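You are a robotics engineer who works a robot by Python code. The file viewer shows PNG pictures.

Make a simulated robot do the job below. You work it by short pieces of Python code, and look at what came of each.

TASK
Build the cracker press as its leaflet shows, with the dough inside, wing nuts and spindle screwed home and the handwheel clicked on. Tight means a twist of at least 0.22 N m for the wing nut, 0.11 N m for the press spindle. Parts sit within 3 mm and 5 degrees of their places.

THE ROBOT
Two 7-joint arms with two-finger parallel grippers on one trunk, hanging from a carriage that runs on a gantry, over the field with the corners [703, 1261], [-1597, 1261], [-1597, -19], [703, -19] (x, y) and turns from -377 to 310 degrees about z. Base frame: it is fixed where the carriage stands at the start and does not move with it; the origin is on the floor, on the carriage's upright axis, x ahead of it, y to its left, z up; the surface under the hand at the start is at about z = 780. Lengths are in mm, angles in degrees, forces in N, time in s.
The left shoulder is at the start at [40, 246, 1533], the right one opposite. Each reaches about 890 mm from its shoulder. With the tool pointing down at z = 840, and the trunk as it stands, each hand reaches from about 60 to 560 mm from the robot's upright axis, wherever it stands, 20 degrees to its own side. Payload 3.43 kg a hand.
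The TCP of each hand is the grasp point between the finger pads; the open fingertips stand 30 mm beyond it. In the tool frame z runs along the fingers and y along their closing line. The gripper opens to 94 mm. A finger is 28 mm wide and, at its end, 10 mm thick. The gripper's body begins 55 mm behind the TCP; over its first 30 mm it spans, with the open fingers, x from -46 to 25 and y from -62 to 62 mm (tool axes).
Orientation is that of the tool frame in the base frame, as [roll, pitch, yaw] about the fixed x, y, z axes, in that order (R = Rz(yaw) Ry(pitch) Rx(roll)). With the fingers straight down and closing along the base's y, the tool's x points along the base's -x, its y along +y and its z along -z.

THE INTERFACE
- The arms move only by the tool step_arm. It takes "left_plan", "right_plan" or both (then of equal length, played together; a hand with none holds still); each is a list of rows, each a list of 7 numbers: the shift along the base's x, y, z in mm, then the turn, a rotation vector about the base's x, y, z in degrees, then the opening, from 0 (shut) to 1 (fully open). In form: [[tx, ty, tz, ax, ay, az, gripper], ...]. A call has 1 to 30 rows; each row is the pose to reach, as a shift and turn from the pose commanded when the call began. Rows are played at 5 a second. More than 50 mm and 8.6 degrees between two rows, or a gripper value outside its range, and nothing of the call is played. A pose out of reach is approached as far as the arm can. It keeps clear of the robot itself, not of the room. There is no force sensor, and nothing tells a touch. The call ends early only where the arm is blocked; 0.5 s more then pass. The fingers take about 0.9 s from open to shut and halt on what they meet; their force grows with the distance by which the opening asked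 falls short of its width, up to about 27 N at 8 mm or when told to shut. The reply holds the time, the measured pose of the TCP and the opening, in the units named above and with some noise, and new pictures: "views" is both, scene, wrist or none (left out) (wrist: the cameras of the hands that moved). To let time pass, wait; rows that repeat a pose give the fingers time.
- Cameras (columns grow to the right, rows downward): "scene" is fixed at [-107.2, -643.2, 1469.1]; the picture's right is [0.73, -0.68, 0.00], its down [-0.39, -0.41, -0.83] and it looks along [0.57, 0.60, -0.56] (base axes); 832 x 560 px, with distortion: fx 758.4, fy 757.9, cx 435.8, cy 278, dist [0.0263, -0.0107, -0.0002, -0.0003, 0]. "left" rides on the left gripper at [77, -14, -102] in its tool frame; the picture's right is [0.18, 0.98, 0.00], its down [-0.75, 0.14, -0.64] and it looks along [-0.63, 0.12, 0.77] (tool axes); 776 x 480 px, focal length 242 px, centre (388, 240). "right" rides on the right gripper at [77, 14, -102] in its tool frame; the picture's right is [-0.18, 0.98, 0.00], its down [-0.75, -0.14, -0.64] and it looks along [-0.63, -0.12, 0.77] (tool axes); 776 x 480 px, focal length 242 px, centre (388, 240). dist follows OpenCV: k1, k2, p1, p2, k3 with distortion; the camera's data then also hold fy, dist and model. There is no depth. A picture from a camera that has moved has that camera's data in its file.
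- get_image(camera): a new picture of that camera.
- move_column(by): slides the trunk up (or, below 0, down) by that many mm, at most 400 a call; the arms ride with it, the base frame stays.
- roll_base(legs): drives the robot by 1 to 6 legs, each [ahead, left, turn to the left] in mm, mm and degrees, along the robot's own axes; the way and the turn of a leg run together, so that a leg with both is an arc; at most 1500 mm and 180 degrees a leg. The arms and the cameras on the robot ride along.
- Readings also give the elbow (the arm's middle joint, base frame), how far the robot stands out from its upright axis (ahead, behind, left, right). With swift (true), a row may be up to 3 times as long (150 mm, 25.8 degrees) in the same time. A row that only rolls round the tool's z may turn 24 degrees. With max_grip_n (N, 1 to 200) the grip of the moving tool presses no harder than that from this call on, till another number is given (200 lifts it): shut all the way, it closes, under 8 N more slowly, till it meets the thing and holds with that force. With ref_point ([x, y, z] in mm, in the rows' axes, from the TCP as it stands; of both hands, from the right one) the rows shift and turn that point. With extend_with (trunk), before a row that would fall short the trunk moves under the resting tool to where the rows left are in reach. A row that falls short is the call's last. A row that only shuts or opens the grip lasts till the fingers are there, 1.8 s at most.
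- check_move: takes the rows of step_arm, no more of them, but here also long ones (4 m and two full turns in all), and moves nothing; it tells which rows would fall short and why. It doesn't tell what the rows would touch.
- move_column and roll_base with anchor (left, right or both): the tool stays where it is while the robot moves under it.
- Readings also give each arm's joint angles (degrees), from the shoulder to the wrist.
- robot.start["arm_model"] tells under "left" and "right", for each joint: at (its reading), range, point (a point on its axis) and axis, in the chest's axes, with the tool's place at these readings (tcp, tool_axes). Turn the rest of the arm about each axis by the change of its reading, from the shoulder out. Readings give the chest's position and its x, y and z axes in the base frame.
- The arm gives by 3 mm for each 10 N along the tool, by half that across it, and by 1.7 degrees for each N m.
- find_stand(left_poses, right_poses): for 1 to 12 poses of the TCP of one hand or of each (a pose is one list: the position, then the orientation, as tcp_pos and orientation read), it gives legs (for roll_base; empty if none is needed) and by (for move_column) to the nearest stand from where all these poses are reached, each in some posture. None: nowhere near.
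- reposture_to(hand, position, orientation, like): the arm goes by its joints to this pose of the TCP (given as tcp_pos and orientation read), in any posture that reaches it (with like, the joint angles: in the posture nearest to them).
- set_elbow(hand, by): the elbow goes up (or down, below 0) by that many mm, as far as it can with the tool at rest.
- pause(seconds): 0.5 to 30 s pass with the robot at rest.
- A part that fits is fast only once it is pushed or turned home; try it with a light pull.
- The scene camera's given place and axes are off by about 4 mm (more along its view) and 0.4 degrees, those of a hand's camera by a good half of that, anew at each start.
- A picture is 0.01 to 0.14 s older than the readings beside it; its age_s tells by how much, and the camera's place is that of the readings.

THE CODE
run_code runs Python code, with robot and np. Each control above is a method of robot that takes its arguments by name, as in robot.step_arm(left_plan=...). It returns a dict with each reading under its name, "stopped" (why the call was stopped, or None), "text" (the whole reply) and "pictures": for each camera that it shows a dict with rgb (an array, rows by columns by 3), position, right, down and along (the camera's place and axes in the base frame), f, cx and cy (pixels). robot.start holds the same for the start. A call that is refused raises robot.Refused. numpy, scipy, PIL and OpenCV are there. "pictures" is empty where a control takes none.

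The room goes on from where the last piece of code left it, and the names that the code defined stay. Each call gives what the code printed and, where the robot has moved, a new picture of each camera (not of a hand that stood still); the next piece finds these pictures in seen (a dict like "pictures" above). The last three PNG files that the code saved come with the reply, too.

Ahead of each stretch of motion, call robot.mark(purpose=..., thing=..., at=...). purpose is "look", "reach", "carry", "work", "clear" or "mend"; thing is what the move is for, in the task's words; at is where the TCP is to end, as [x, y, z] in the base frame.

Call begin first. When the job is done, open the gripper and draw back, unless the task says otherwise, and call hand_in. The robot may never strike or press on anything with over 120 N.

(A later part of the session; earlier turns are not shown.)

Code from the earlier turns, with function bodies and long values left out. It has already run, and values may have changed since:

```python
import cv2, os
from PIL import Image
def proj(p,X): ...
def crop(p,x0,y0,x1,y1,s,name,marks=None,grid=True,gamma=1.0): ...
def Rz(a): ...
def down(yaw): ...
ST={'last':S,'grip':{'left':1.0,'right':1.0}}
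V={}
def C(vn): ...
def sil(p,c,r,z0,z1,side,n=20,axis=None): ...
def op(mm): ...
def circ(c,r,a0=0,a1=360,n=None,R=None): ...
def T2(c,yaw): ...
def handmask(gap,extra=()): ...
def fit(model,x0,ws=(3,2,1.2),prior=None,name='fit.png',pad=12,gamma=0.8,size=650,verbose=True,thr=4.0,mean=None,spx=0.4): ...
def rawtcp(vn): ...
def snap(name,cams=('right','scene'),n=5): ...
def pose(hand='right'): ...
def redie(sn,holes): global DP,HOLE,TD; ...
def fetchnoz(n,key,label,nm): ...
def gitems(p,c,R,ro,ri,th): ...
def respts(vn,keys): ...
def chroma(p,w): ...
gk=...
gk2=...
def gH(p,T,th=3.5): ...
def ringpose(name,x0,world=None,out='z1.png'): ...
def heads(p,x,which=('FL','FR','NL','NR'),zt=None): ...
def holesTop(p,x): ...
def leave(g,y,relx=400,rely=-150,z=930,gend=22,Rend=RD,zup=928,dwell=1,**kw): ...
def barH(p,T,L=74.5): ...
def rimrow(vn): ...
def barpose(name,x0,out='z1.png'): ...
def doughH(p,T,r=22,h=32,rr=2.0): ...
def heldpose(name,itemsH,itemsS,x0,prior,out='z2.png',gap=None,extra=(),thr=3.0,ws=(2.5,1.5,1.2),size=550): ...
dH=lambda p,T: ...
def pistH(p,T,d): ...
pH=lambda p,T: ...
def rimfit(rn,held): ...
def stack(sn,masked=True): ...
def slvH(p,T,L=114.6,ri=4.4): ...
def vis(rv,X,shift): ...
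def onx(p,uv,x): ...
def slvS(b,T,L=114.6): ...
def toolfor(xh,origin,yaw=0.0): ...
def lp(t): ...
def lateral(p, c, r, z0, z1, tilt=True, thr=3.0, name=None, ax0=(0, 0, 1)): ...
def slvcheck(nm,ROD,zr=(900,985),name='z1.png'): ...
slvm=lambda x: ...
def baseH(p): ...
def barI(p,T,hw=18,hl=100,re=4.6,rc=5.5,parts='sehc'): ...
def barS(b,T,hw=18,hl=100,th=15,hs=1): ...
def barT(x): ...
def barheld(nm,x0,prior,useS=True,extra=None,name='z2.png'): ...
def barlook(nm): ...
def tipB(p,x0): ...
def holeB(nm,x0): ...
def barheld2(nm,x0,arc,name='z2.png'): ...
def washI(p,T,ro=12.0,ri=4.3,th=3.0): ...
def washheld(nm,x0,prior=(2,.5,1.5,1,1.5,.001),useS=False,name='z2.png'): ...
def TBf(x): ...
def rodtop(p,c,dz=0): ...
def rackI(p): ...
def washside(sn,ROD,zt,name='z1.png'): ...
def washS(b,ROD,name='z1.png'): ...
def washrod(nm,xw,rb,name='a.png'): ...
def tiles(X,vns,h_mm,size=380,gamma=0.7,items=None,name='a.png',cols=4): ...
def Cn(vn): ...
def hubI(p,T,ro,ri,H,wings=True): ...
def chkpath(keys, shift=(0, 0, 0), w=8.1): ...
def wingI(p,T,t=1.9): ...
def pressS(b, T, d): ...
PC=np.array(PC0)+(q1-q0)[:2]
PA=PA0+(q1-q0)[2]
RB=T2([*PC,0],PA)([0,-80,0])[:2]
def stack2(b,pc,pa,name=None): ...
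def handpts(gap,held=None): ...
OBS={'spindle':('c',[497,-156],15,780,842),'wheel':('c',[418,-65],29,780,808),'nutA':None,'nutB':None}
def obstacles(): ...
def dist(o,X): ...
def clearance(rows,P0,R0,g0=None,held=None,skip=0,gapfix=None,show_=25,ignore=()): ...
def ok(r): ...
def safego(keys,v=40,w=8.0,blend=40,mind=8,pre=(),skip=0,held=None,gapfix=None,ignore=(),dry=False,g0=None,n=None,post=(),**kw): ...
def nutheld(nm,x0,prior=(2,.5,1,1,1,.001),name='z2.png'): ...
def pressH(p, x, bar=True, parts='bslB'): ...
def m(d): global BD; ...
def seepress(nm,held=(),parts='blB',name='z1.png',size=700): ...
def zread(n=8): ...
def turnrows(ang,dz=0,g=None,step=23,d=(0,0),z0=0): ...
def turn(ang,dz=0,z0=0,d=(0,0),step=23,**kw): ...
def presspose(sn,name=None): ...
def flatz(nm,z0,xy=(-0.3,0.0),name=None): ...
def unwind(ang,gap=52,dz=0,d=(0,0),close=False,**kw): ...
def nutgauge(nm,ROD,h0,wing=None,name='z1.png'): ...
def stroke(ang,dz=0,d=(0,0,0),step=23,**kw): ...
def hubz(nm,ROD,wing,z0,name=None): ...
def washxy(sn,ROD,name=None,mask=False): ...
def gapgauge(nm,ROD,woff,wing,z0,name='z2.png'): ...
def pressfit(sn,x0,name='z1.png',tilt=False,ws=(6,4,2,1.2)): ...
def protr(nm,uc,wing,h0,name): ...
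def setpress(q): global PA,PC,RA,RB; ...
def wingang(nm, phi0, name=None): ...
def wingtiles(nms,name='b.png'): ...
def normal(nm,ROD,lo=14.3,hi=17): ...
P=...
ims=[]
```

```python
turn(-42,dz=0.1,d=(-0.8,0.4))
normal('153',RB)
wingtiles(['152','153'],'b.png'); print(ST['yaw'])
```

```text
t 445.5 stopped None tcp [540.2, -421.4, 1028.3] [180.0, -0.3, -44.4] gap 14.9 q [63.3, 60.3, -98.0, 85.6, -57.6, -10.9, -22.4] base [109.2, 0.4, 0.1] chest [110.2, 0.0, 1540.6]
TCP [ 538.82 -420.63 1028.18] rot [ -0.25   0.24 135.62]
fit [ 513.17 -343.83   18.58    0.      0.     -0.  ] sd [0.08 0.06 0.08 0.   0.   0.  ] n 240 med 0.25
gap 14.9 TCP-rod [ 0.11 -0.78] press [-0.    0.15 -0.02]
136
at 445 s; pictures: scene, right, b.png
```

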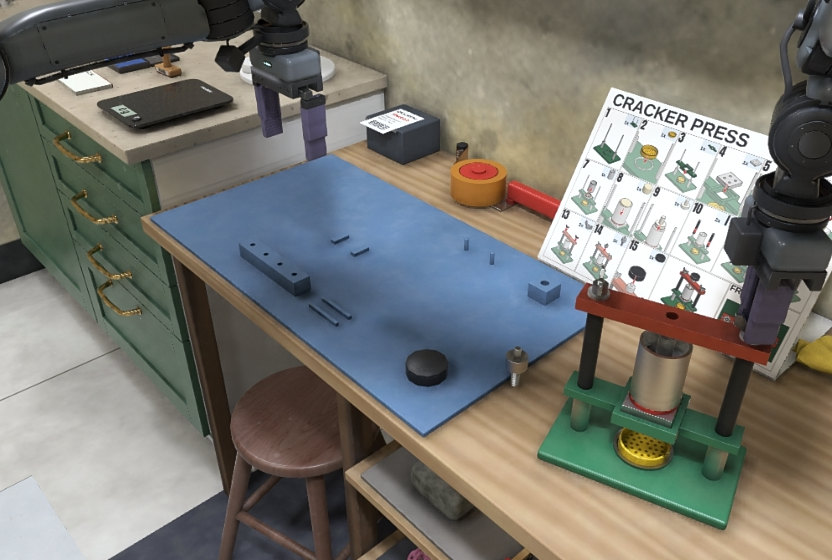

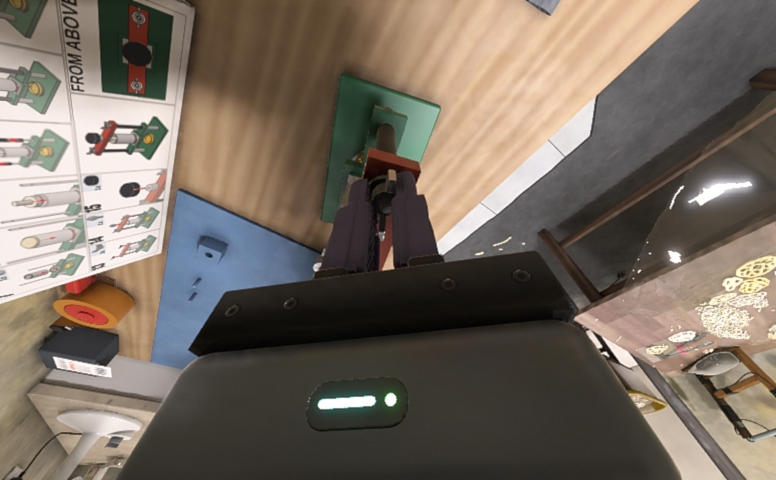

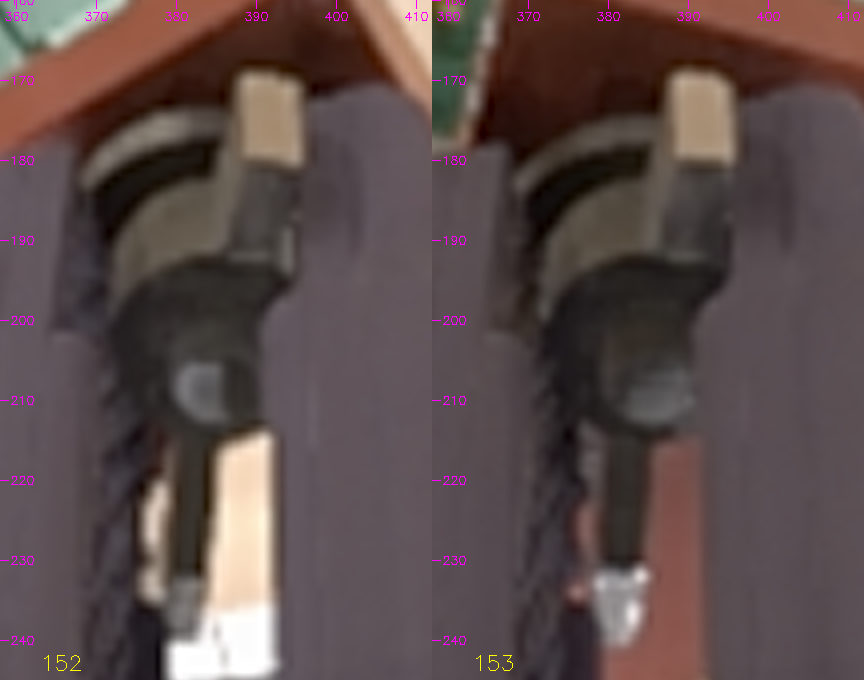

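```python
turn(-44,dz=0.0,d=(0.2,0.5))
normal('154',RB)
wingtiles(['153','154'],'b.png'); print(ST['yaw'])
```

```text
t 446.4 stopped None tcp [539.2, -419.9, 1028.3] [-179.9, 0.4, -88.0] gap 16.0 q [60.6, 60.7, -93.5, 85.7, -59.2, -11.5, 20.1] base [109.1, 0.4, 0.1] chest [111.6, 0.1, 1538.8]
TCP [ 538.82 -418.71 1027.95] rot [ 0.17 -0.24 91.99]
fit [ 513.18 -343.83   18.6     0.      0.     -0.  ] sd [0.08 0.06 0.08 0.   0.   0.  ] n 239 med 0.25
gap 16.0 TCP-rod [0.1  1.14] press [0.   0.15 0.01]
92
at 446 s; pictures: scene, right, b.png
```

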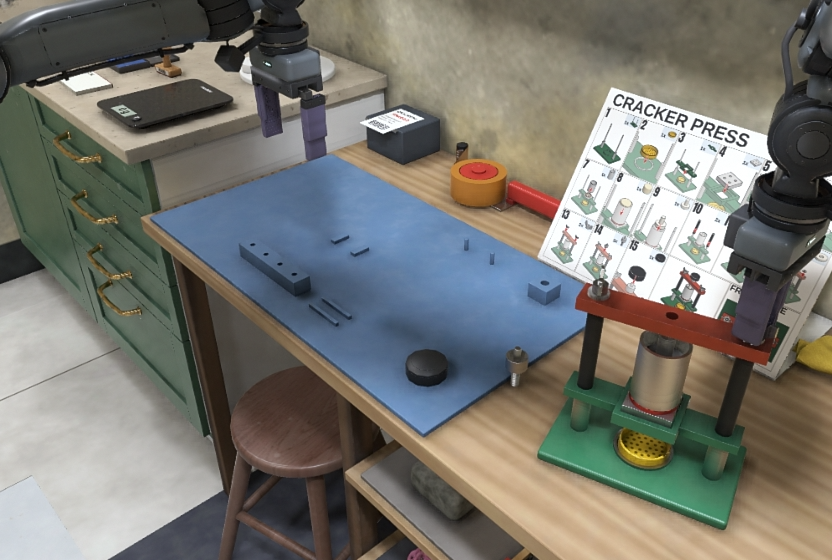

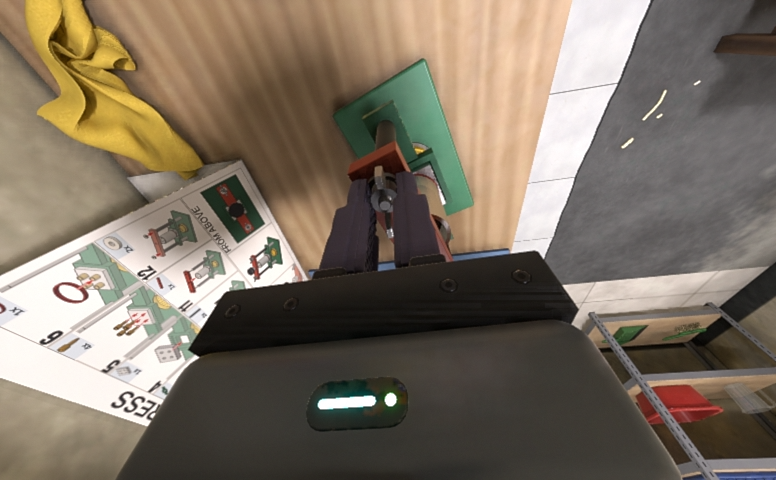

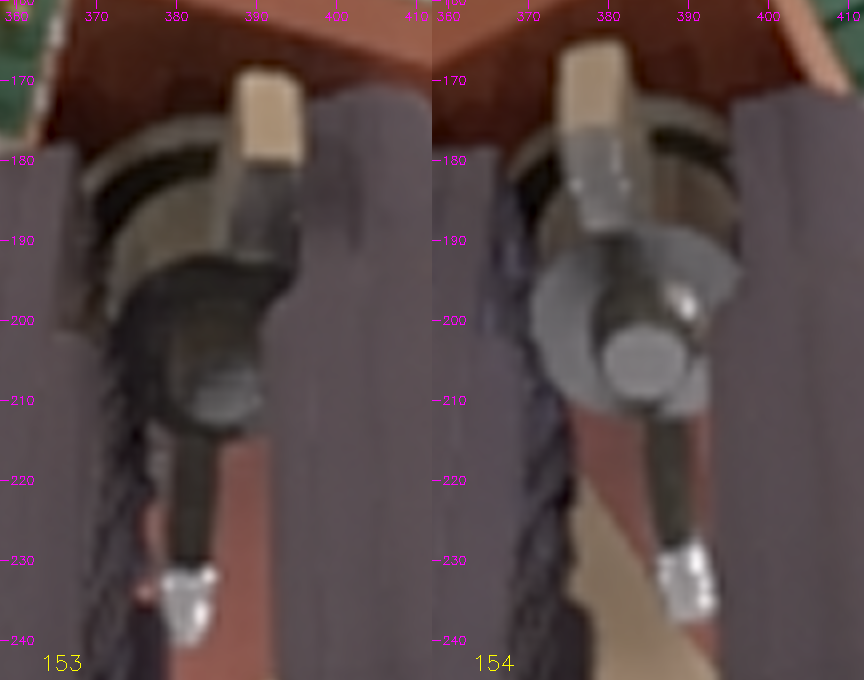

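```python
turn(-21,dz=0.0,d=(0.0,-0.8),step=11)
normal('155',RB,hi=18)
wingtiles(['150','154','155'],'b.png'); print(ST['yaw'])
```

```text
t 447.1 stopped None tcp [538.8, -421.3, 1029.2] [-179.6, 0.0, -109.2] gap 15.0 q [58.0, 60.8, -89.7, 85.5, -60.5, -13.0, 40.4] base [109.2, 0.3, 0.1] chest [111.6, -0.0, 1538.8]
TCP [ 538.5  -420.2  1028.96] rot [-0.21 -0.08 70.79]
fit [ 513.22 -343.81   18.65    0.      0.     -0.  ] sd [0.08 0.06 0.08 0.   0.   0.  ] n 245 med 0.24
gap 15.0 TCP-rod [-0.22 -0.35] press [0.05 0.17 0.06]
71
at 447 s; pictures: scene, right, b.png
```

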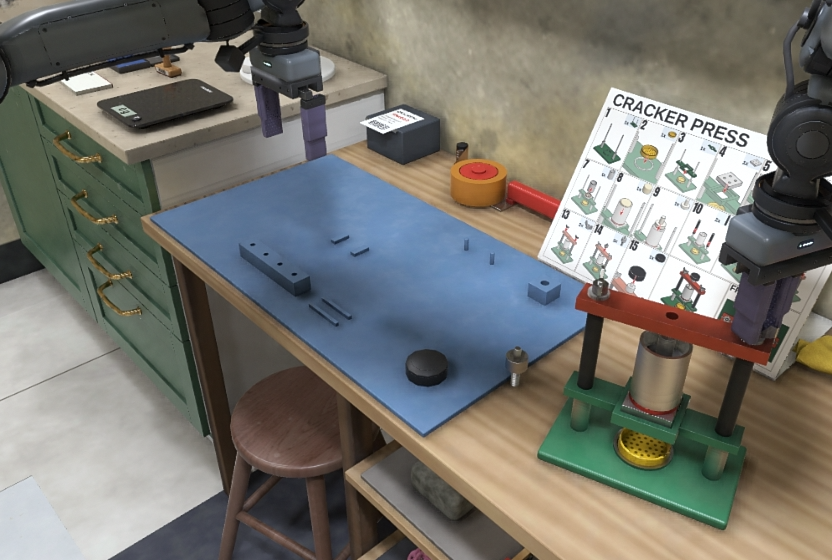

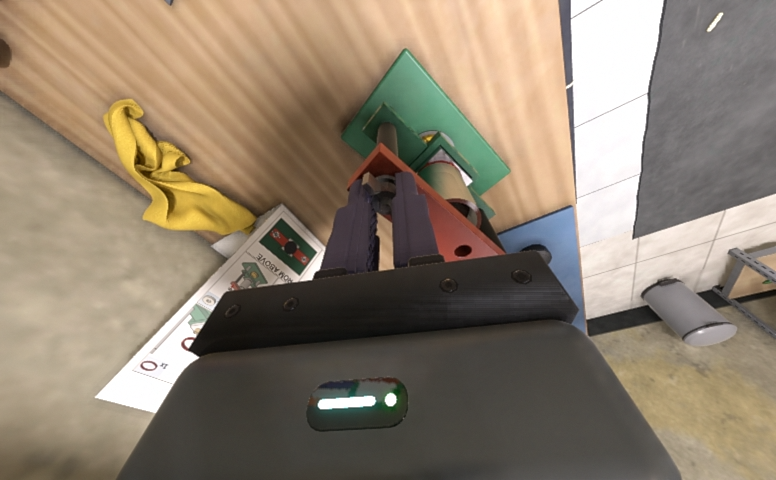

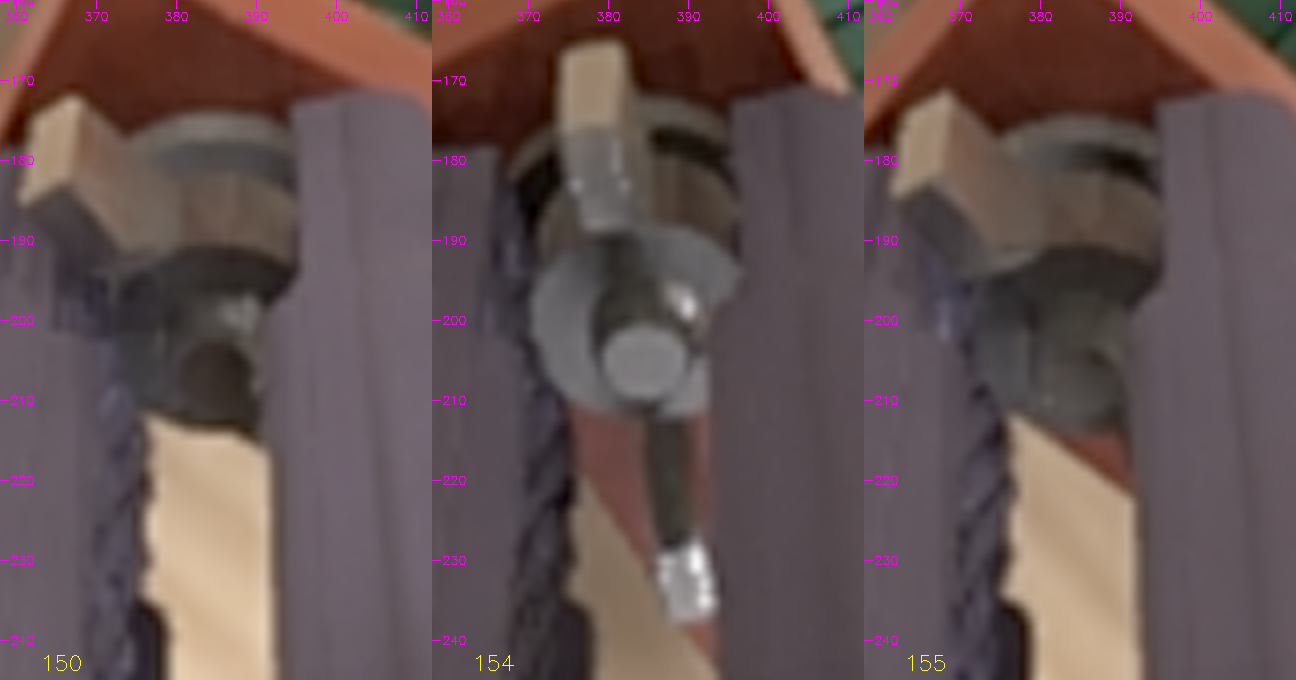

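```python
turn(-5,dz=0.0,d=(0.0,0.2),step=11)
normal('156',RB,hi=19)
wingtiles(['155','156'],'b.png'); print(ST['yaw'], V['r156']['read']['right_orientation'], V['r156']['read']['right_joint angles'])
```

```text
t 447.6 stopped None tcp [538.7, -421.2, 1029.2] [-179.6, -0.1, -114.0] gap 14.9 q [57.4, 60.8, -88.8, 85.5, -60.8, -13.4, 44.9] base [109.1, 0.3, 0.1] chest [111.6, -0.1, 1538.7]
TCP [ 538.4  -420.21 1028.89] rot [-0.3  -0.09 66.11]
fit [ 513.22 -343.8    18.65    0.      0.     -0.  ] sd [0.08 0.06 0.08 0.   0.   0.  ] n 244 med 0.23
gap 14.9 TCP-rod [-0.31 -0.36] press [0.04 0.18 0.06]
66 [-179.6, -0.1, -114.0] [57.4, 60.8, -88.8, 85.5, -60.8, -13.4, 44.9]
at 448 s; pictures: scene, right, b.png
```

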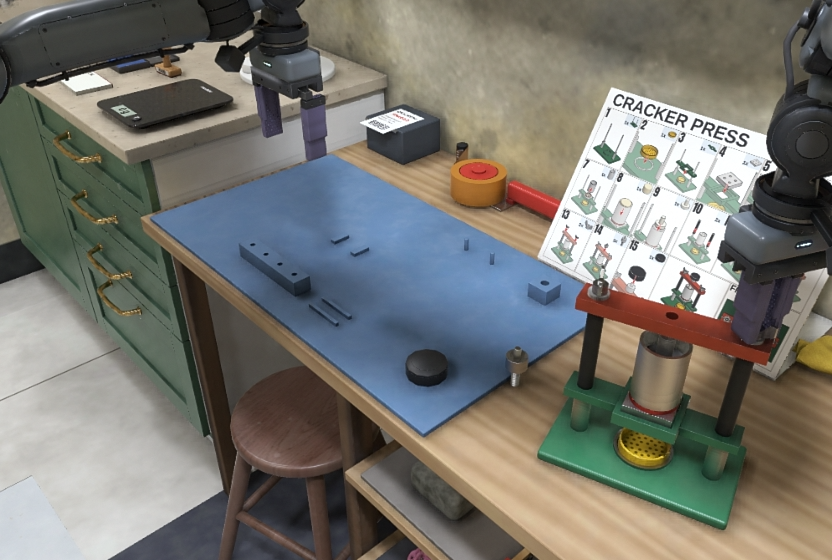

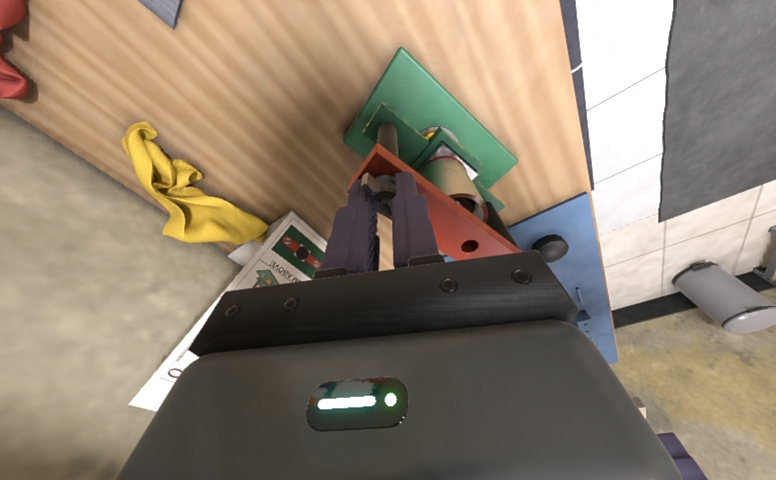

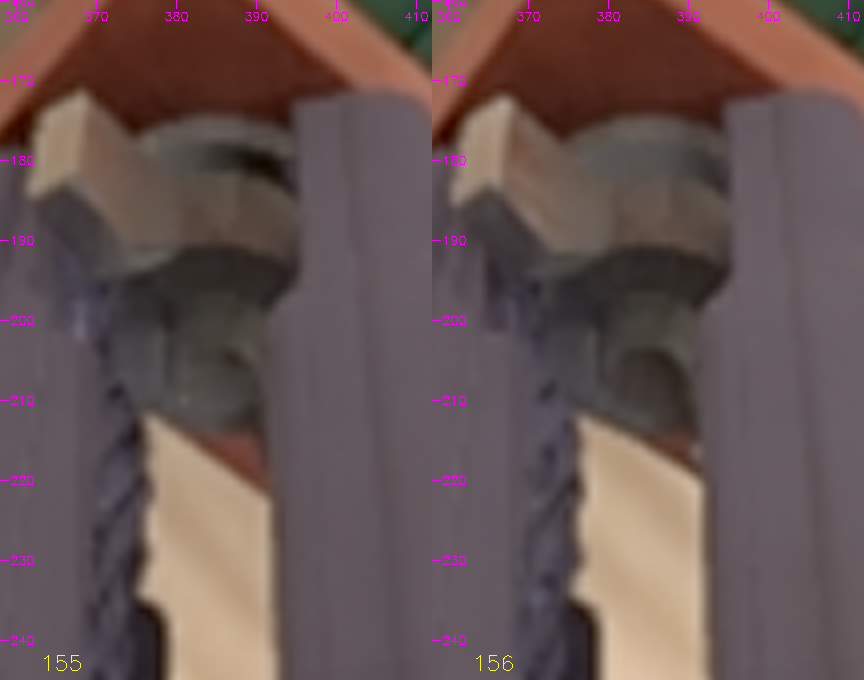

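```python
turn(-5,dz=0.0,d=(0.0,0.0),step=11)
normal('157',RB,hi=19)
wingtiles(['155','156','157'],'b.png'); print(ST['yaw'], V['r157']['read']['right_orientation'], V['r157']['read']['right_joint angles'])
```

```text
t 448.1 stopped None tcp [538.8, -421.2, 1029.2] [-179.9, -0.1, -118.4] gap 15.0 q [56.9, 60.7, -88.0, 85.3, -61.2, -13.5, 49.2] base [109.2, 0.3, 0.1] chest [111.6, -0.2, 1538.7]
TCP [ 538.96 -419.94 1028.71] rot [-0.22 -0.07 61.62]
fit [ 513.22 -343.8    18.65    0.      0.     -0.  ] sd [0.08 0.06 0.08 0.   0.   0.  ] n 245 med 0.25
gap 15.0 TCP-rod [ 0.25 -0.09] press [0.04 0.18 0.06]
61 [-179.9, -0.1, -118.4] [56.9, 60.7, -88.0, 85.3, -61.2, -13.5, 49.2]
at 448 s; pictures: scene, right, b.png
```

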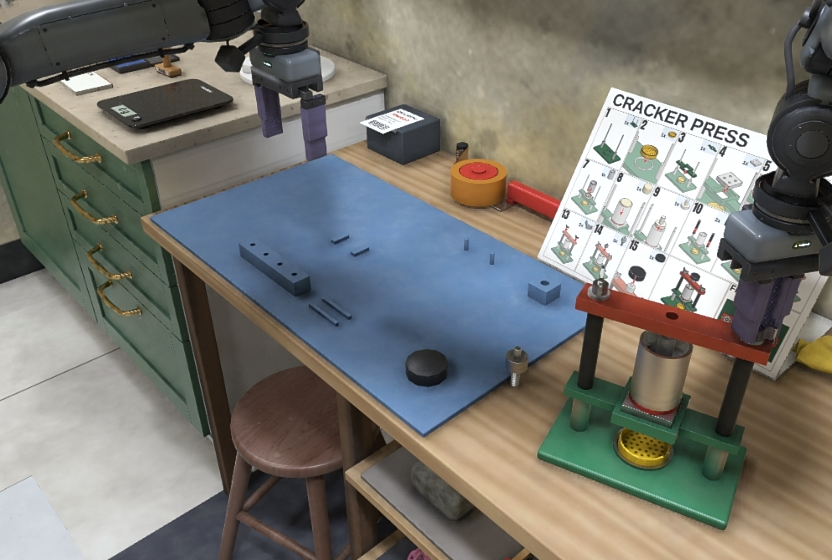

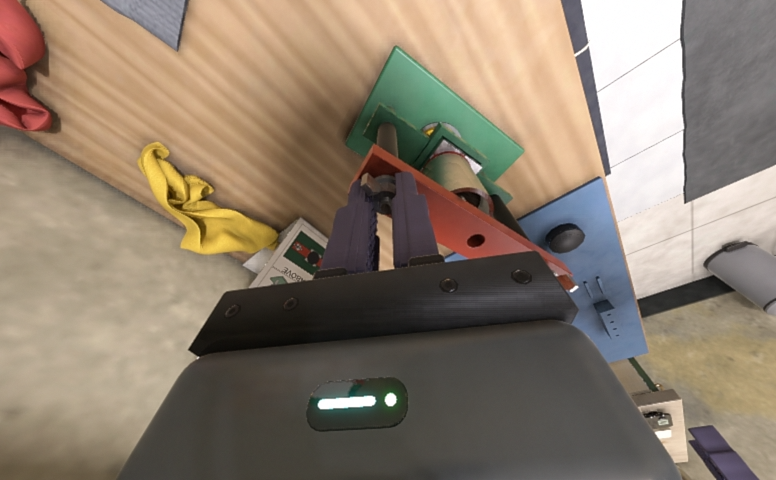

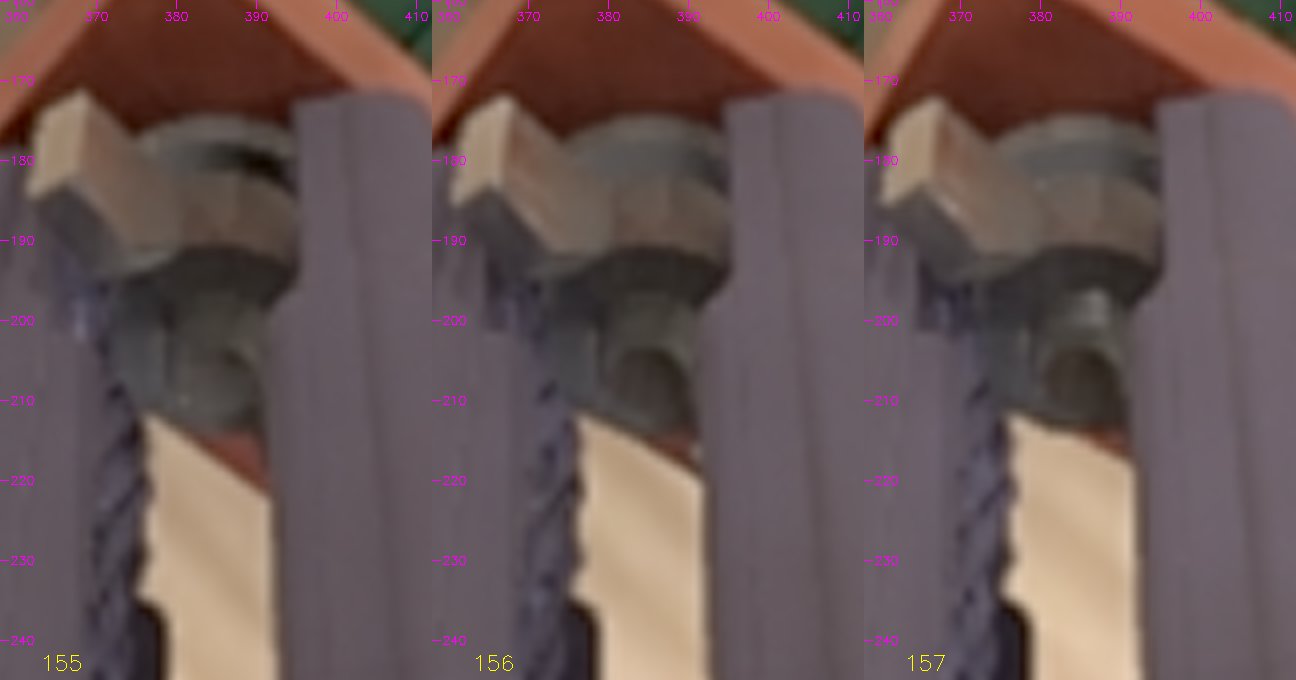

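```python
o=crop(V['s157'],590,310,720,480,6,None,gamma=.8); Image.fromarray(o).save('a.png')
ims=[]
for nm,b in [('152',(260,110,370,230)),('156',(400,120,510,240)),('135',None),('137',None)]:
    if b is None:
        u=proj(Cn('r'+nm),np.array([[*PC,915.]]))[0]; b=(int(u[0]-55),int(u[1]-60),int(u[0]+55),int(u[1]+60)); print(nm,u)
    try:
        o=crop(V['r'+nm],*b,4,None,gamma=.7); cv2.putText(o,nm,(40,460),0,.7,(255,255,0),1); ims.append(o)
    except Exception as e: print(e)
print([i.shape for i in ims])
Image.fromarray(np.hstack([i for i in ims if i.shape==ims[0].shape])).save('b.png')
x,y=stack2(Cn('s157'),PC,PA,'z1.png')
```

```text
135 [470.91 163.12]
137 [476.84 137.3 ]
[(480, 440, 3), (480, 440, 3), (480, 440, 3), (480, 440, 3)]
barrel [2.93 0.25] [-0.16  0.32] die [0.04 0.26] -0.2959185492416303
at 448 s; pictures: a.png, b.png, z1.png
```

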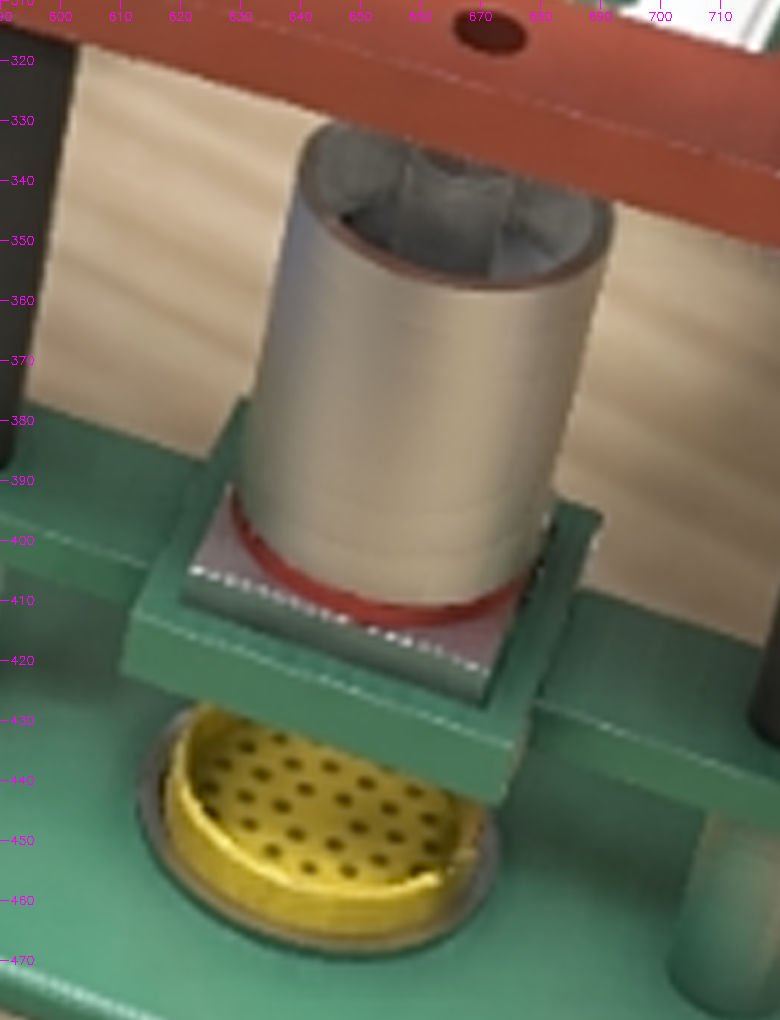

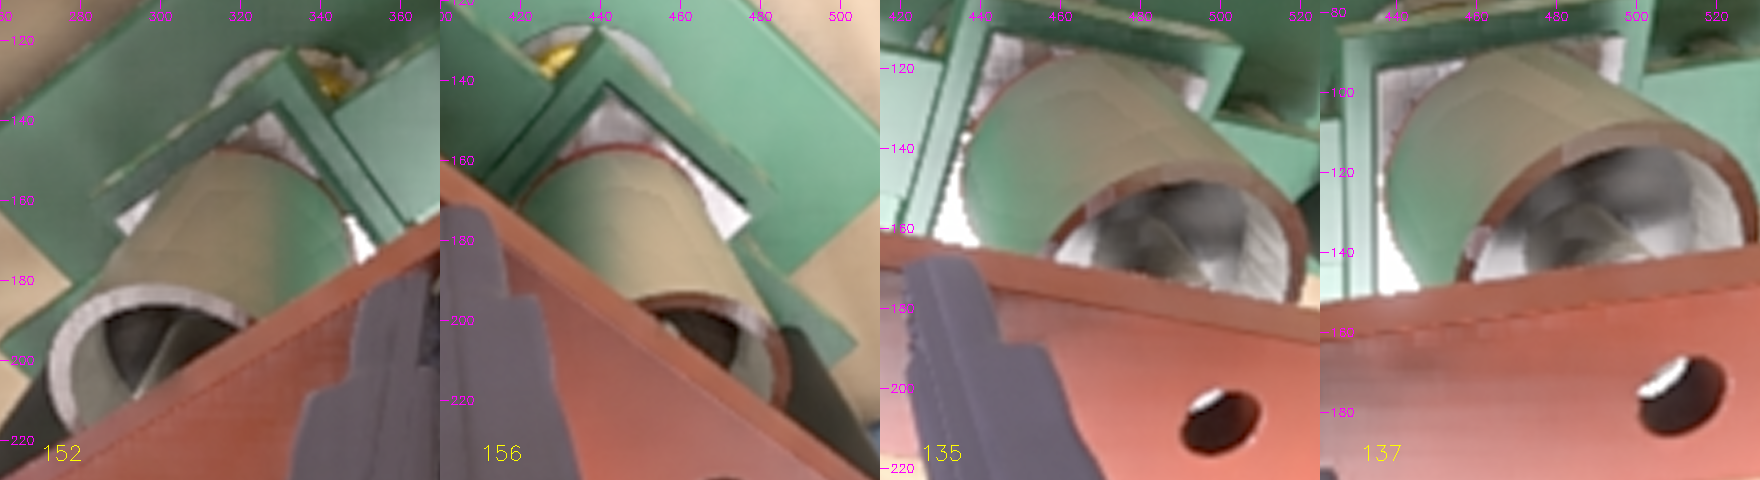

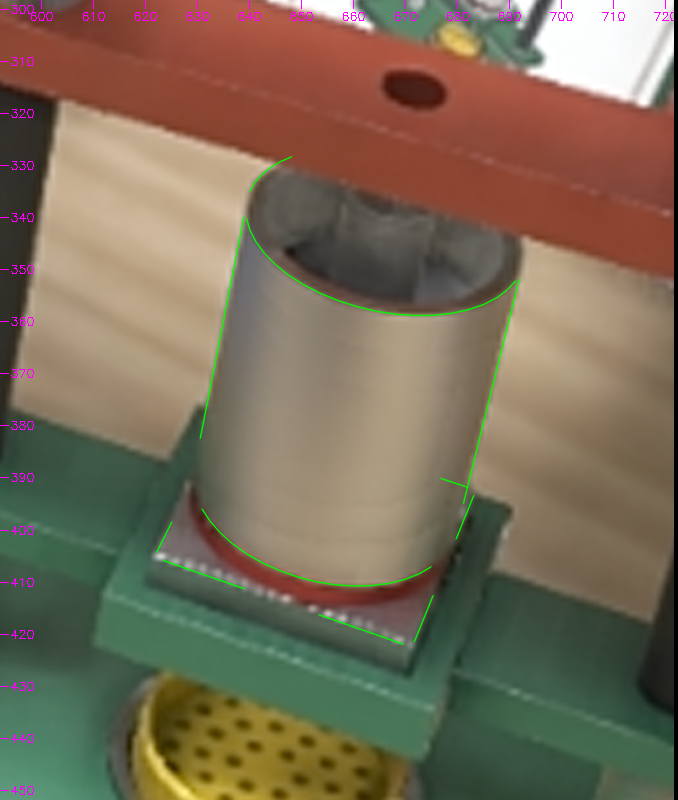

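```python
def barrelH(nm,name=None,pc=None,pa=None,res=True):
    pc=PC if pc is None else pc; pa=PA if pa is None else pa
    if res: seepress(nm,name=None)
    p=C('r'+nm); m=handmask(V['r'+nm]['read']['right_finger_gap']).astype(np.uint8)
    T=T2([*pc,0],pa); X=T(np.array([[x,y,z] for x in (-17.5,17.5) for y in (-100,100) for z in (977,992)],float))
    cv2.fillConvexPoly(m,cv2.convexHull(np.round(proj(p,X)).astype(np.int32)),1); p['mask']=cv2.dilate(m,np.ones((3,3),np.uint8))>0
    A=np.degrees(np.arctan2(p['position'][1]-pc[1],p['position'][0]-pc[0]))
    def bm(x):
        o=T([x[0],x[1],0])
        return [(p,circ([o[0],o[1],953.8],28.05,0,360,70))]+[(p,sil(p,o[:2],28,884,945,s_,16)) for s_ in (1,-1)]
    return p,bm
ms=[]
for nm in ['135','137','149','151','152','156','157']:
    p,bm=barrelH(nm); ms.append(bm); print(nm,end=' '); fit(bm,[1.5,0],prior=[3,3],ws=(3,2,1.2),name=None)
x=fit(lambda x:sum([m(x) for m in ms],[]),[1.5,0],prior=[3,3],ws=(3,2,1.2),name='z1.png',size=400)
for sn in ['s100','s126','s131']:
    if sn in V:
        q=pressfit(sn,[466,-364,2],None); stack2(Cn(sn),q[:2],q[2])
```

```text
fit [-0.04  0.21 -0.49  0.01 -0.04 -0.28] sd [0.17 0.14 0.13 0.03 0.04 0.04] n 197 med 0.24
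TCP vs press map [ 487.07 -269.05 1028.32] [  -0.17    0.25 -140.29]
135 fit [3.29 0.31] sd [0.07 0.11] n 43 med 0.16
fit [ 0.7   0.41  0.77 -0.07  0.06 -0.16] sd [0.15 0.22 0.1  0.04 0.03 0.04] n 182 med 0.21
TCP vs press map [ 488.3  -268.07 1029.36] [   0.25   -0.14 -158.14]
137 fit [3.26 0.54] sd [0.06 0.1 ] n 50 med 0.18
fit [-0.03 -0.15  0.66  0.03  0.    0.02] sd [0.12 0.28 0.28 0.05 0.03 0.07] n 82 med 0.12
TCP vs press map [ 539.78 -420.23 1030.15] [  0.09  -0.31 -71.87]
149 fit [3.42 0.29] sd [0.08 0.28] n 11 med 0.07
fit [ 0.01 -0.04  0.36  0.01 -0.   -0.01] sd [0.15 0.3  0.29 0.05 0.05 0.07] n 72 med 0.19
TCP vs press map [ 539.05 -419.38 1029.3 ] [ -0.04  -0.17 -81.75]
151 fit [3.43 0.43] sd [0.1 0.2] n 14 med 0.14
fit [-0.87 -0.01  0.73  0.04  0.01 -0.1 ] sd [0.19 0.17 0.19 0.03 0.03 0.05] n 173 med 0.21
TCP vs press map [ 539.36 -420.31 1028.83] [ -0.01   0.15 177.53]
152 fit [3.53 0.31] sd [0.07 0.12] n 43 med 0.10
fit [ 0.78  0.58  0.23  0.02  0.09 -0.06] sd [0.2  0.15 0.28 0.03 0.03 0.05] n 157 med 0.15
TCP vs press map [ 539.08 -419.65 1029.07] [-0.24 -0.01 66.05]
156 fit [3.45 0.74] sd [0.09 0.17] n 36 med 0.14
fit [ 0.29  0.37  0.62  0.02  0.14 -0.13] sd [0.2  0.15 0.26 0.03 0.04 0.04] n 156 med 0.18
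TCP vs press map [ 539.14 -419.65 1029.22] [-0.13  0.04 61.49]
157 fit [3.49 0.89] sd [0.08 0.16] n 39 med 0.16
fit [3.38 0.51] sd [0.03 0.04] n 251 med 0.23
fit [ 470.5  -364.54    2.8    -0.      0.      0.  ] sd [0.07 0.05 0.05 0.   0.   0.  ] n 251 med 0.10
barrel [0.58 1.67] [-0.14  0.4 ] die [-0.73  1.21] -0.056386918144399445
fit [ 466.74 -362.11    0.79    0.      0.      0.  ] sd [0.07 0.05 0.05 0.   0.   0.  ] n 249 med 0.14
barrel [-1.21  0.35] [-0.2   0.42] die [-1.12 -0.18] -0.7710896793281397
fit [ 466.74 -362.12    0.79    0.      0.      0.  ] sd [0.07 0.05 0.05 0.   0.   0.  ] n 249 med 0.14
barrel [-1.18  0.32] [-0.21  0.46] die [-1.06 -0.14] -0.7611440176294129
at 448 s; pictures: none, as the robot has not moved
```

```python
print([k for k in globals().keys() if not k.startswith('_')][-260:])
ims=[]
for sn,pc in [('s131',(466.74,-362.1)),('s157',PC)]:
    u=proj(Cn(sn),np.array([[*pc,872.]]))[0]; o=crop(V[sn],int(u[0]-42),int(u[1]-25),int(u[0]+42),int(u[1]+75),10,None,gamma=.8); ims.append(o)
Image.fromarray(np.hstack(ims)).save('a.png')
```

```text
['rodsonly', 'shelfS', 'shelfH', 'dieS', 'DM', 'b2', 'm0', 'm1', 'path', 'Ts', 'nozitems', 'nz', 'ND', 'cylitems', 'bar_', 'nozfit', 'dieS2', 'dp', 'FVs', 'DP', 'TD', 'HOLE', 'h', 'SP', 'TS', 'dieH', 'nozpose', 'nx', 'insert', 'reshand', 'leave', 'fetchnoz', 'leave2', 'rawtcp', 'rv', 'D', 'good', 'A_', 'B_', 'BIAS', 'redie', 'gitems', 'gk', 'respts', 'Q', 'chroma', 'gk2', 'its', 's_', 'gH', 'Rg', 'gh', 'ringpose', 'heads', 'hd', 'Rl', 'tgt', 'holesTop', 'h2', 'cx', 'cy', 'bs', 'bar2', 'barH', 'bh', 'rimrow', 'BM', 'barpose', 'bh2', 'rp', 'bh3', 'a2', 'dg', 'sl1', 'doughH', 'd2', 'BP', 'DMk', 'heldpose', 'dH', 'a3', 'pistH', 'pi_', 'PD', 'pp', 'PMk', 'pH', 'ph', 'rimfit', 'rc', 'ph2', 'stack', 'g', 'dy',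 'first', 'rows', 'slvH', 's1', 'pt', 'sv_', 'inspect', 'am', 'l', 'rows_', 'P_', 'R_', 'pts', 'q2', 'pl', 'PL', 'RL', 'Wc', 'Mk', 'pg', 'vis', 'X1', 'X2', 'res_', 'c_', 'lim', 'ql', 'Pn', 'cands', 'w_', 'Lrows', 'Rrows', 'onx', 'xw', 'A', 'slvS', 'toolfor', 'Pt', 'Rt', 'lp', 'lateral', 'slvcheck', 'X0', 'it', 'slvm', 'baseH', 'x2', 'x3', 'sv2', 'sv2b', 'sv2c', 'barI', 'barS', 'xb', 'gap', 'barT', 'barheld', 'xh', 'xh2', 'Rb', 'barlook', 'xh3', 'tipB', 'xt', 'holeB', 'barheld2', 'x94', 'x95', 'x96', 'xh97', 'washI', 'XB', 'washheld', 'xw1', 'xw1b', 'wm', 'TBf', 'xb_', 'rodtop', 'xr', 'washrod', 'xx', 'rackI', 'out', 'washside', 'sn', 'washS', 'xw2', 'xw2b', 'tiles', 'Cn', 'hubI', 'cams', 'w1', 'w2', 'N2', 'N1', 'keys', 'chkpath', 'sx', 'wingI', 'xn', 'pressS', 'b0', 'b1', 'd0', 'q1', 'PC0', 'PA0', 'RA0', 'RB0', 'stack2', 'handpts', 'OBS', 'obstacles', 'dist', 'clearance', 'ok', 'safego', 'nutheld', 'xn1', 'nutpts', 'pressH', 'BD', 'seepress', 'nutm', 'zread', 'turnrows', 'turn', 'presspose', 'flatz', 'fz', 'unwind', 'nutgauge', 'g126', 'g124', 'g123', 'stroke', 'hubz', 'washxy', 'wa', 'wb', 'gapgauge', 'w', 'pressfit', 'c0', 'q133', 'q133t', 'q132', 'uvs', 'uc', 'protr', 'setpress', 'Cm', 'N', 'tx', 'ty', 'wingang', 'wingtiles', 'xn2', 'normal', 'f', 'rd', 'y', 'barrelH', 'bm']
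at 448 s; pictures: a.png
```

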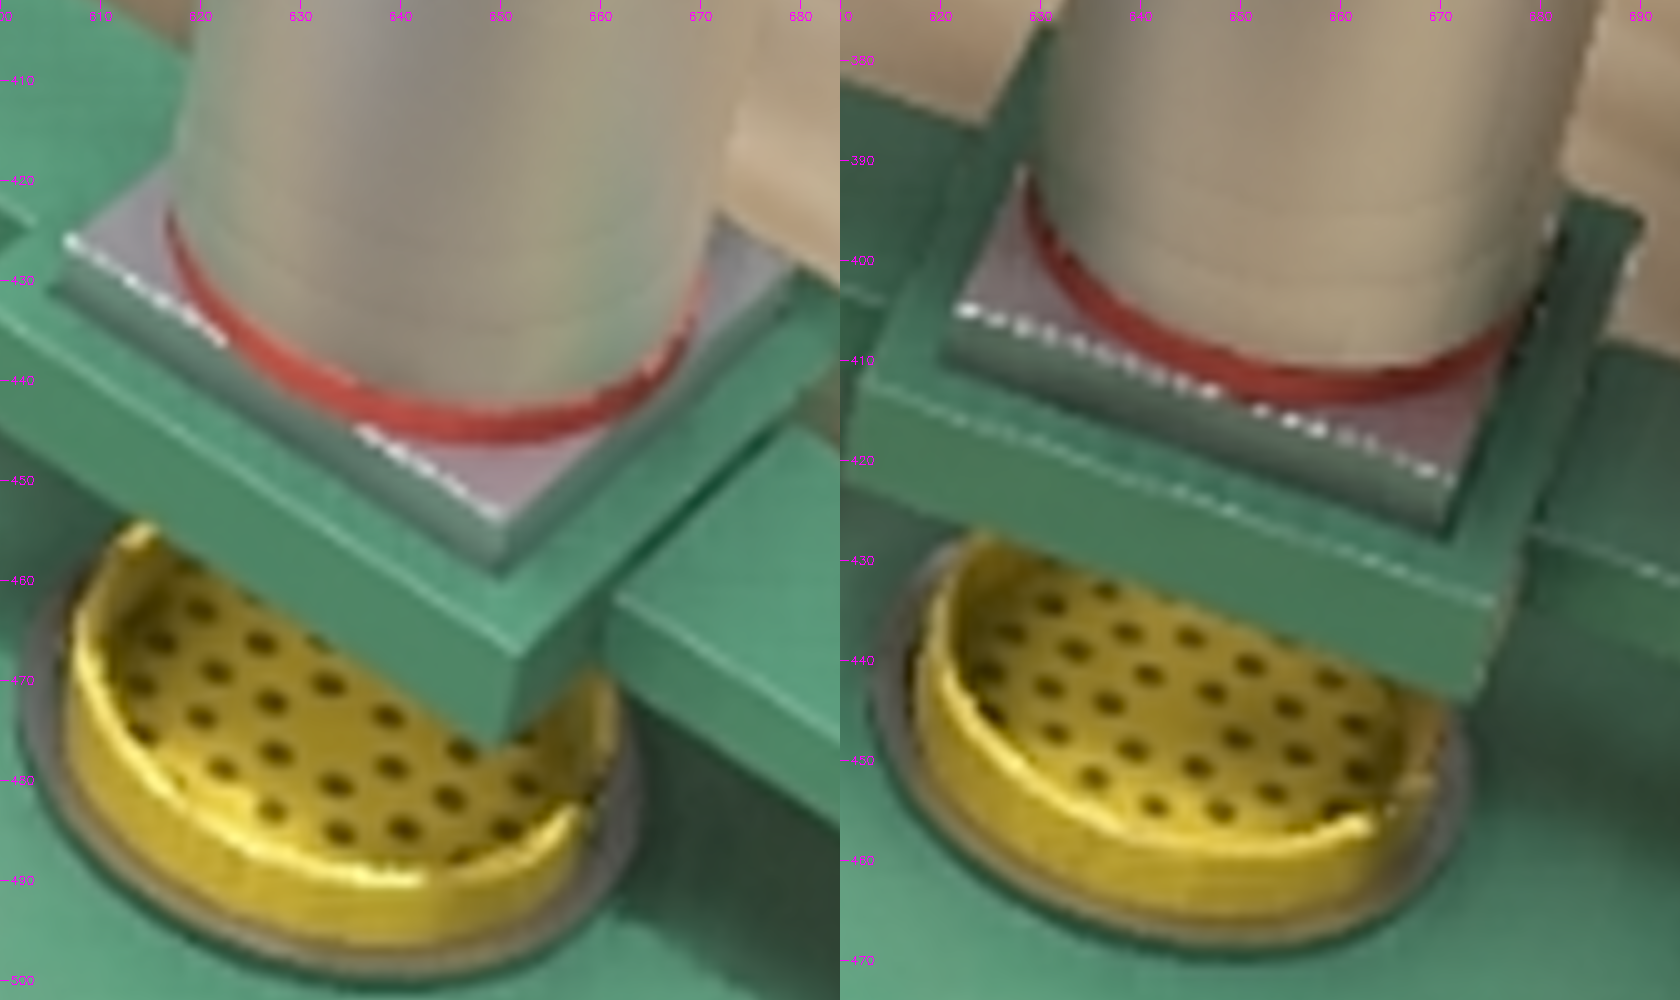

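```python
print(gk,gk2)
def ringfit(sn,pc,pa,name=None):
    b=Cn(sn); T=T2([*pc,0],pa); A=np.degrees(np.arctan2(b['position'][1]-pc[1],b['position'][0]-pc[0]))
    def m(x): 
        o=T([x[0],x[1],0]); return [(b,circ([o[0],o[1],873.4],28,A-80,A-45,10)),(b,circ([o[0],o[1],873.4],28,A-5,A+60,16))] if pa<10 else [(b,circ([o[0],o[1],873.4],28,A-80,A-30,14)),(b,circ([o[0],o[1],873.4],28,A+5,A+55,14))]
    x=fit(m,[0,0],prior=[3,3],ws=(1.8,1.2,1.0),name=name,size=600,thr=2); return x
ringfit('s131',np.array([466.74,-362.12]),0.79,'z1.png'); ringfit('s157',PC,PA,'z2.png')
```

```text
[376.78 181.38 797.19  -6.53  -4.6   28.14  23.66   3.72] [376.88 181.4  797.    -6.46  -4.31   3.42]
fit [-0.95 -0.19] sd [0.19 0.16] n 24 med 0.13
fit [2.29 0.31] sd [0.2  0.16] n 25 med 0.11
at 448 s; pictures: z1.png, z2.png
```

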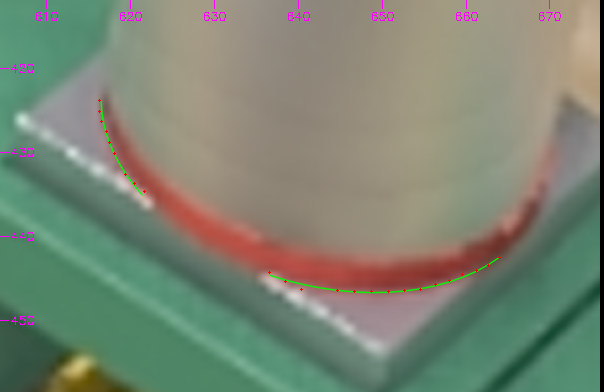

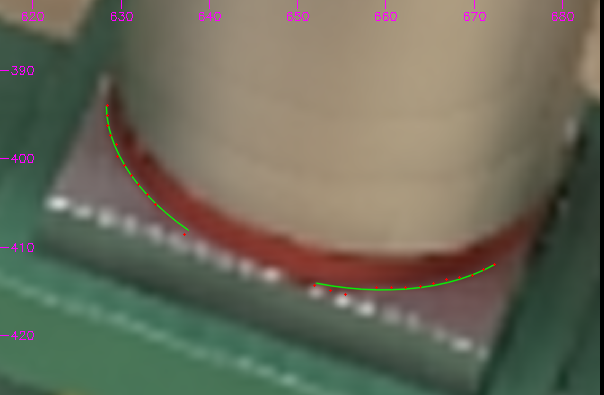

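```python
OBS['nutB']=('c',RB,21.5,996,1019)
robot.mark(purpose='mend',thing='press (carry it back to its place by the crossbar)',at=[float(PC[0]),float(PC[1]),1000.0])
P,R=pose()
keys=[(np.r_[P[:2],1058],down(66),op(60)),(np.r_[PC+(RB-PC)*0.25,1052],down(PA+90),op(60)),(np.r_[PC,1025],down(PA+90),op(60)),(np.r_[PC,1001],down(PA+90),op(60))]
pre=[[0,0,0,0,0,1.0,op(60)]]
rows=safego(keys,v=30,pre=pre,blend=14,dry=True,ignore=('nutB',),skip=1)
clearance(rows,P,R,op(60),skip=2)
print(rows.round(1))
```

```text
clearance {'rodB': (7.5, 2), 'wB': (10.8, 2), 'barrel': (6.1, 11), 'bar': (8.7, 2), 'wallshelf': (6.1, 3)}
11 rows; every row is in reach
clearance {'nutB': (-5.7, 3), 'rodB': (11.3, 3), 'wB': (17.0, 3), 'barrel': (6.1, 11), 'bar': (13.0, 11), 'wallshelf': (6.1, 3)}
[[  0.    0.    0.    0.    0.    1.    0.6]
 [  0.    0.   11.3   0.    0.    1.8   0.3]
 [ -1.7   4.9  26.1   0.1   0.    7.8   0.6]
 [ -4.9  14.1  27.3   0.1   0.   15.1   0.6]
 [ -8.2  23.9  26.2   0.1   0.1  22.5   0.6]
 [-11.6  33.6  25.2   0.1   0.1  29.8   0.6]
 [-15.   43.4  24.2   0.1   0.1  37.1   0.6]
 [-18.9  54.9  20.5   0.1   0.1  44.4   0.6]
 [-24.5  71.3   1.2   0.1   0.1  47.1   0.6]
 [-25.9  75.6 -20.    0.1   0.1  47.1   0.6]
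 [-25.9  75.6 -28.2   0.1   0.1  47.1   0.6]]
at 448 s; pictures: scene
```

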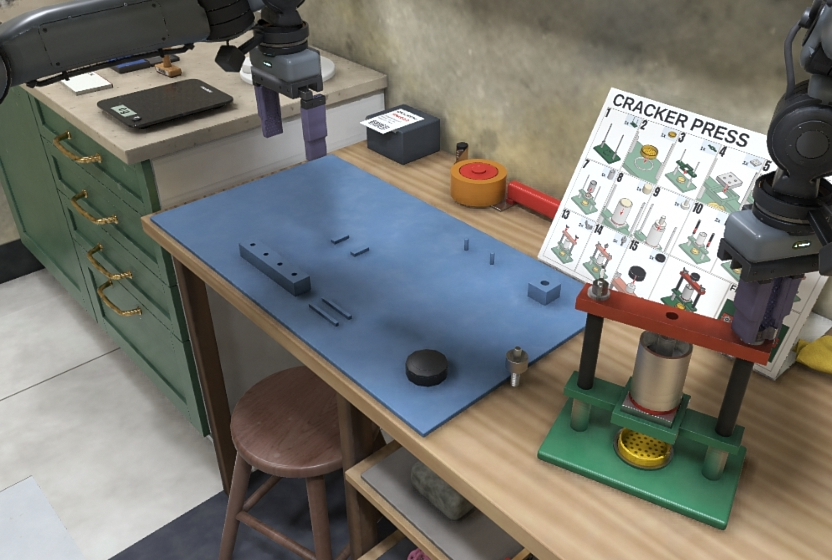

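```python
keys=[(np.r_[P[:2],1053.5],down(80),op(62)),(np.r_[PC+(RB-PC)*0.3,1053],down(PA+90),op(62)),(np.r_[PC,1025],down(PA+90),op(62)),(np.r_[PC,1002],down(PA+90),op(62))]
pre=[[0,0,0,0,0,1.0,op(62)]]
rows=safego(keys,v=30,pre=pre,blend=10,dry=True,g0=op(62),skip=1); print(rows.round(1))
d=clearance(rows,P,R,op(62),skip=1)
assert d>=4
safego(keys,v=30,pre=pre,blend=10,g0=op(62),skip=1,mind=4); ST['yaw']=PA+90
snap('158'); P,R=seepress('158'); print('local',(Rz(-PA)@np.r_[P[:2]-PC,0])[:2])
q=pressfit('s158',np.r_[PC,PA],None); print(q[:3]-np.r_[PC,PA])
```

```text
clearance {'nutB': (5.2, 5), 'rodB': (23.6, 5), 'wB': (18.4, 2), 'barrel': (7.3, 10), 'bar': (7.3, 2), 'wallshelf': (5.7, 4)}
10 rows; every row is in reach
[[  0.    0.    0.    0.    0.    1.    0.7]
 [  0.    0.    5.8   0.    0.    4.4   0.7]
 [ -0.    0.1  16.2   0.1   0.   12.4   0.7]
 [ -1.7   4.8  23.4   0.1   0.   20.5   0.7]
 [ -6.4  18.5  24.1   0.1   0.1  28.5   0.7]
 [-11.5  33.3  24.    0.1   0.1  36.5   0.7]
 [-16.8  48.7  23.1   0.1   0.1  44.6   0.7]
 [-23.7  68.9   4.1   0.1   0.1  47.1   0.7]
 [-25.9  75.6 -18.2   0.1   0.1  47.1   0.7]
 [-25.9  75.6 -27.2   0.1   0.1  47.1   0.7]]
clearance {'nutB': (5.2, 5), 'rodB': (23.6, 5), 'wB': (18.4, 2), 'barrel': (7.3, 10), 'bar': (7.3, 2), 'wallshelf': (5.7, 4)}
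clearance {'nutB': (5.2, 5), 'rodB': (23.6, 5), 'wB': (18.4, 2), 'barrel': (7.3, 10), 'bar': (7.3, 2), 'wallshelf': (5.7, 4)}
10 rows; every row is in reach
t 451.0 stopped None tcp [512.1, -343.5, 1003.2] [179.9, 0.1, -72.2] gap 61.8 q [57.2, 55.6, -94.8, 91.9, -57.8, -18.7, 13.7] base [109.1, 0.4, 0.1] chest [110.8, 1.1, 1540.0]
TCP [ 511.54 -342.8  1003.35] rot [  0.22  -0.01 107.93]
fit [ 1.   -0.75  0.74 -0.05  0.07 -0.13] sd [0.2  0.56 0.24 0.05 0.03 0.06] n 73 med 0.25
TCP vs press map [ 512.59 -343.62 1004.04] [  0.24   0.09 107.81]
local [-0.47  0.58]
fit [ 513.17 -343.85   18.59    0.      0.     -0.  ] sd [0.08 0.06 0.08 0.   0.   0.  ] n 239 med 0.25
[-0.    0.13 -0.  ]
at 451 s; pictures: scene, right, z1.png
```

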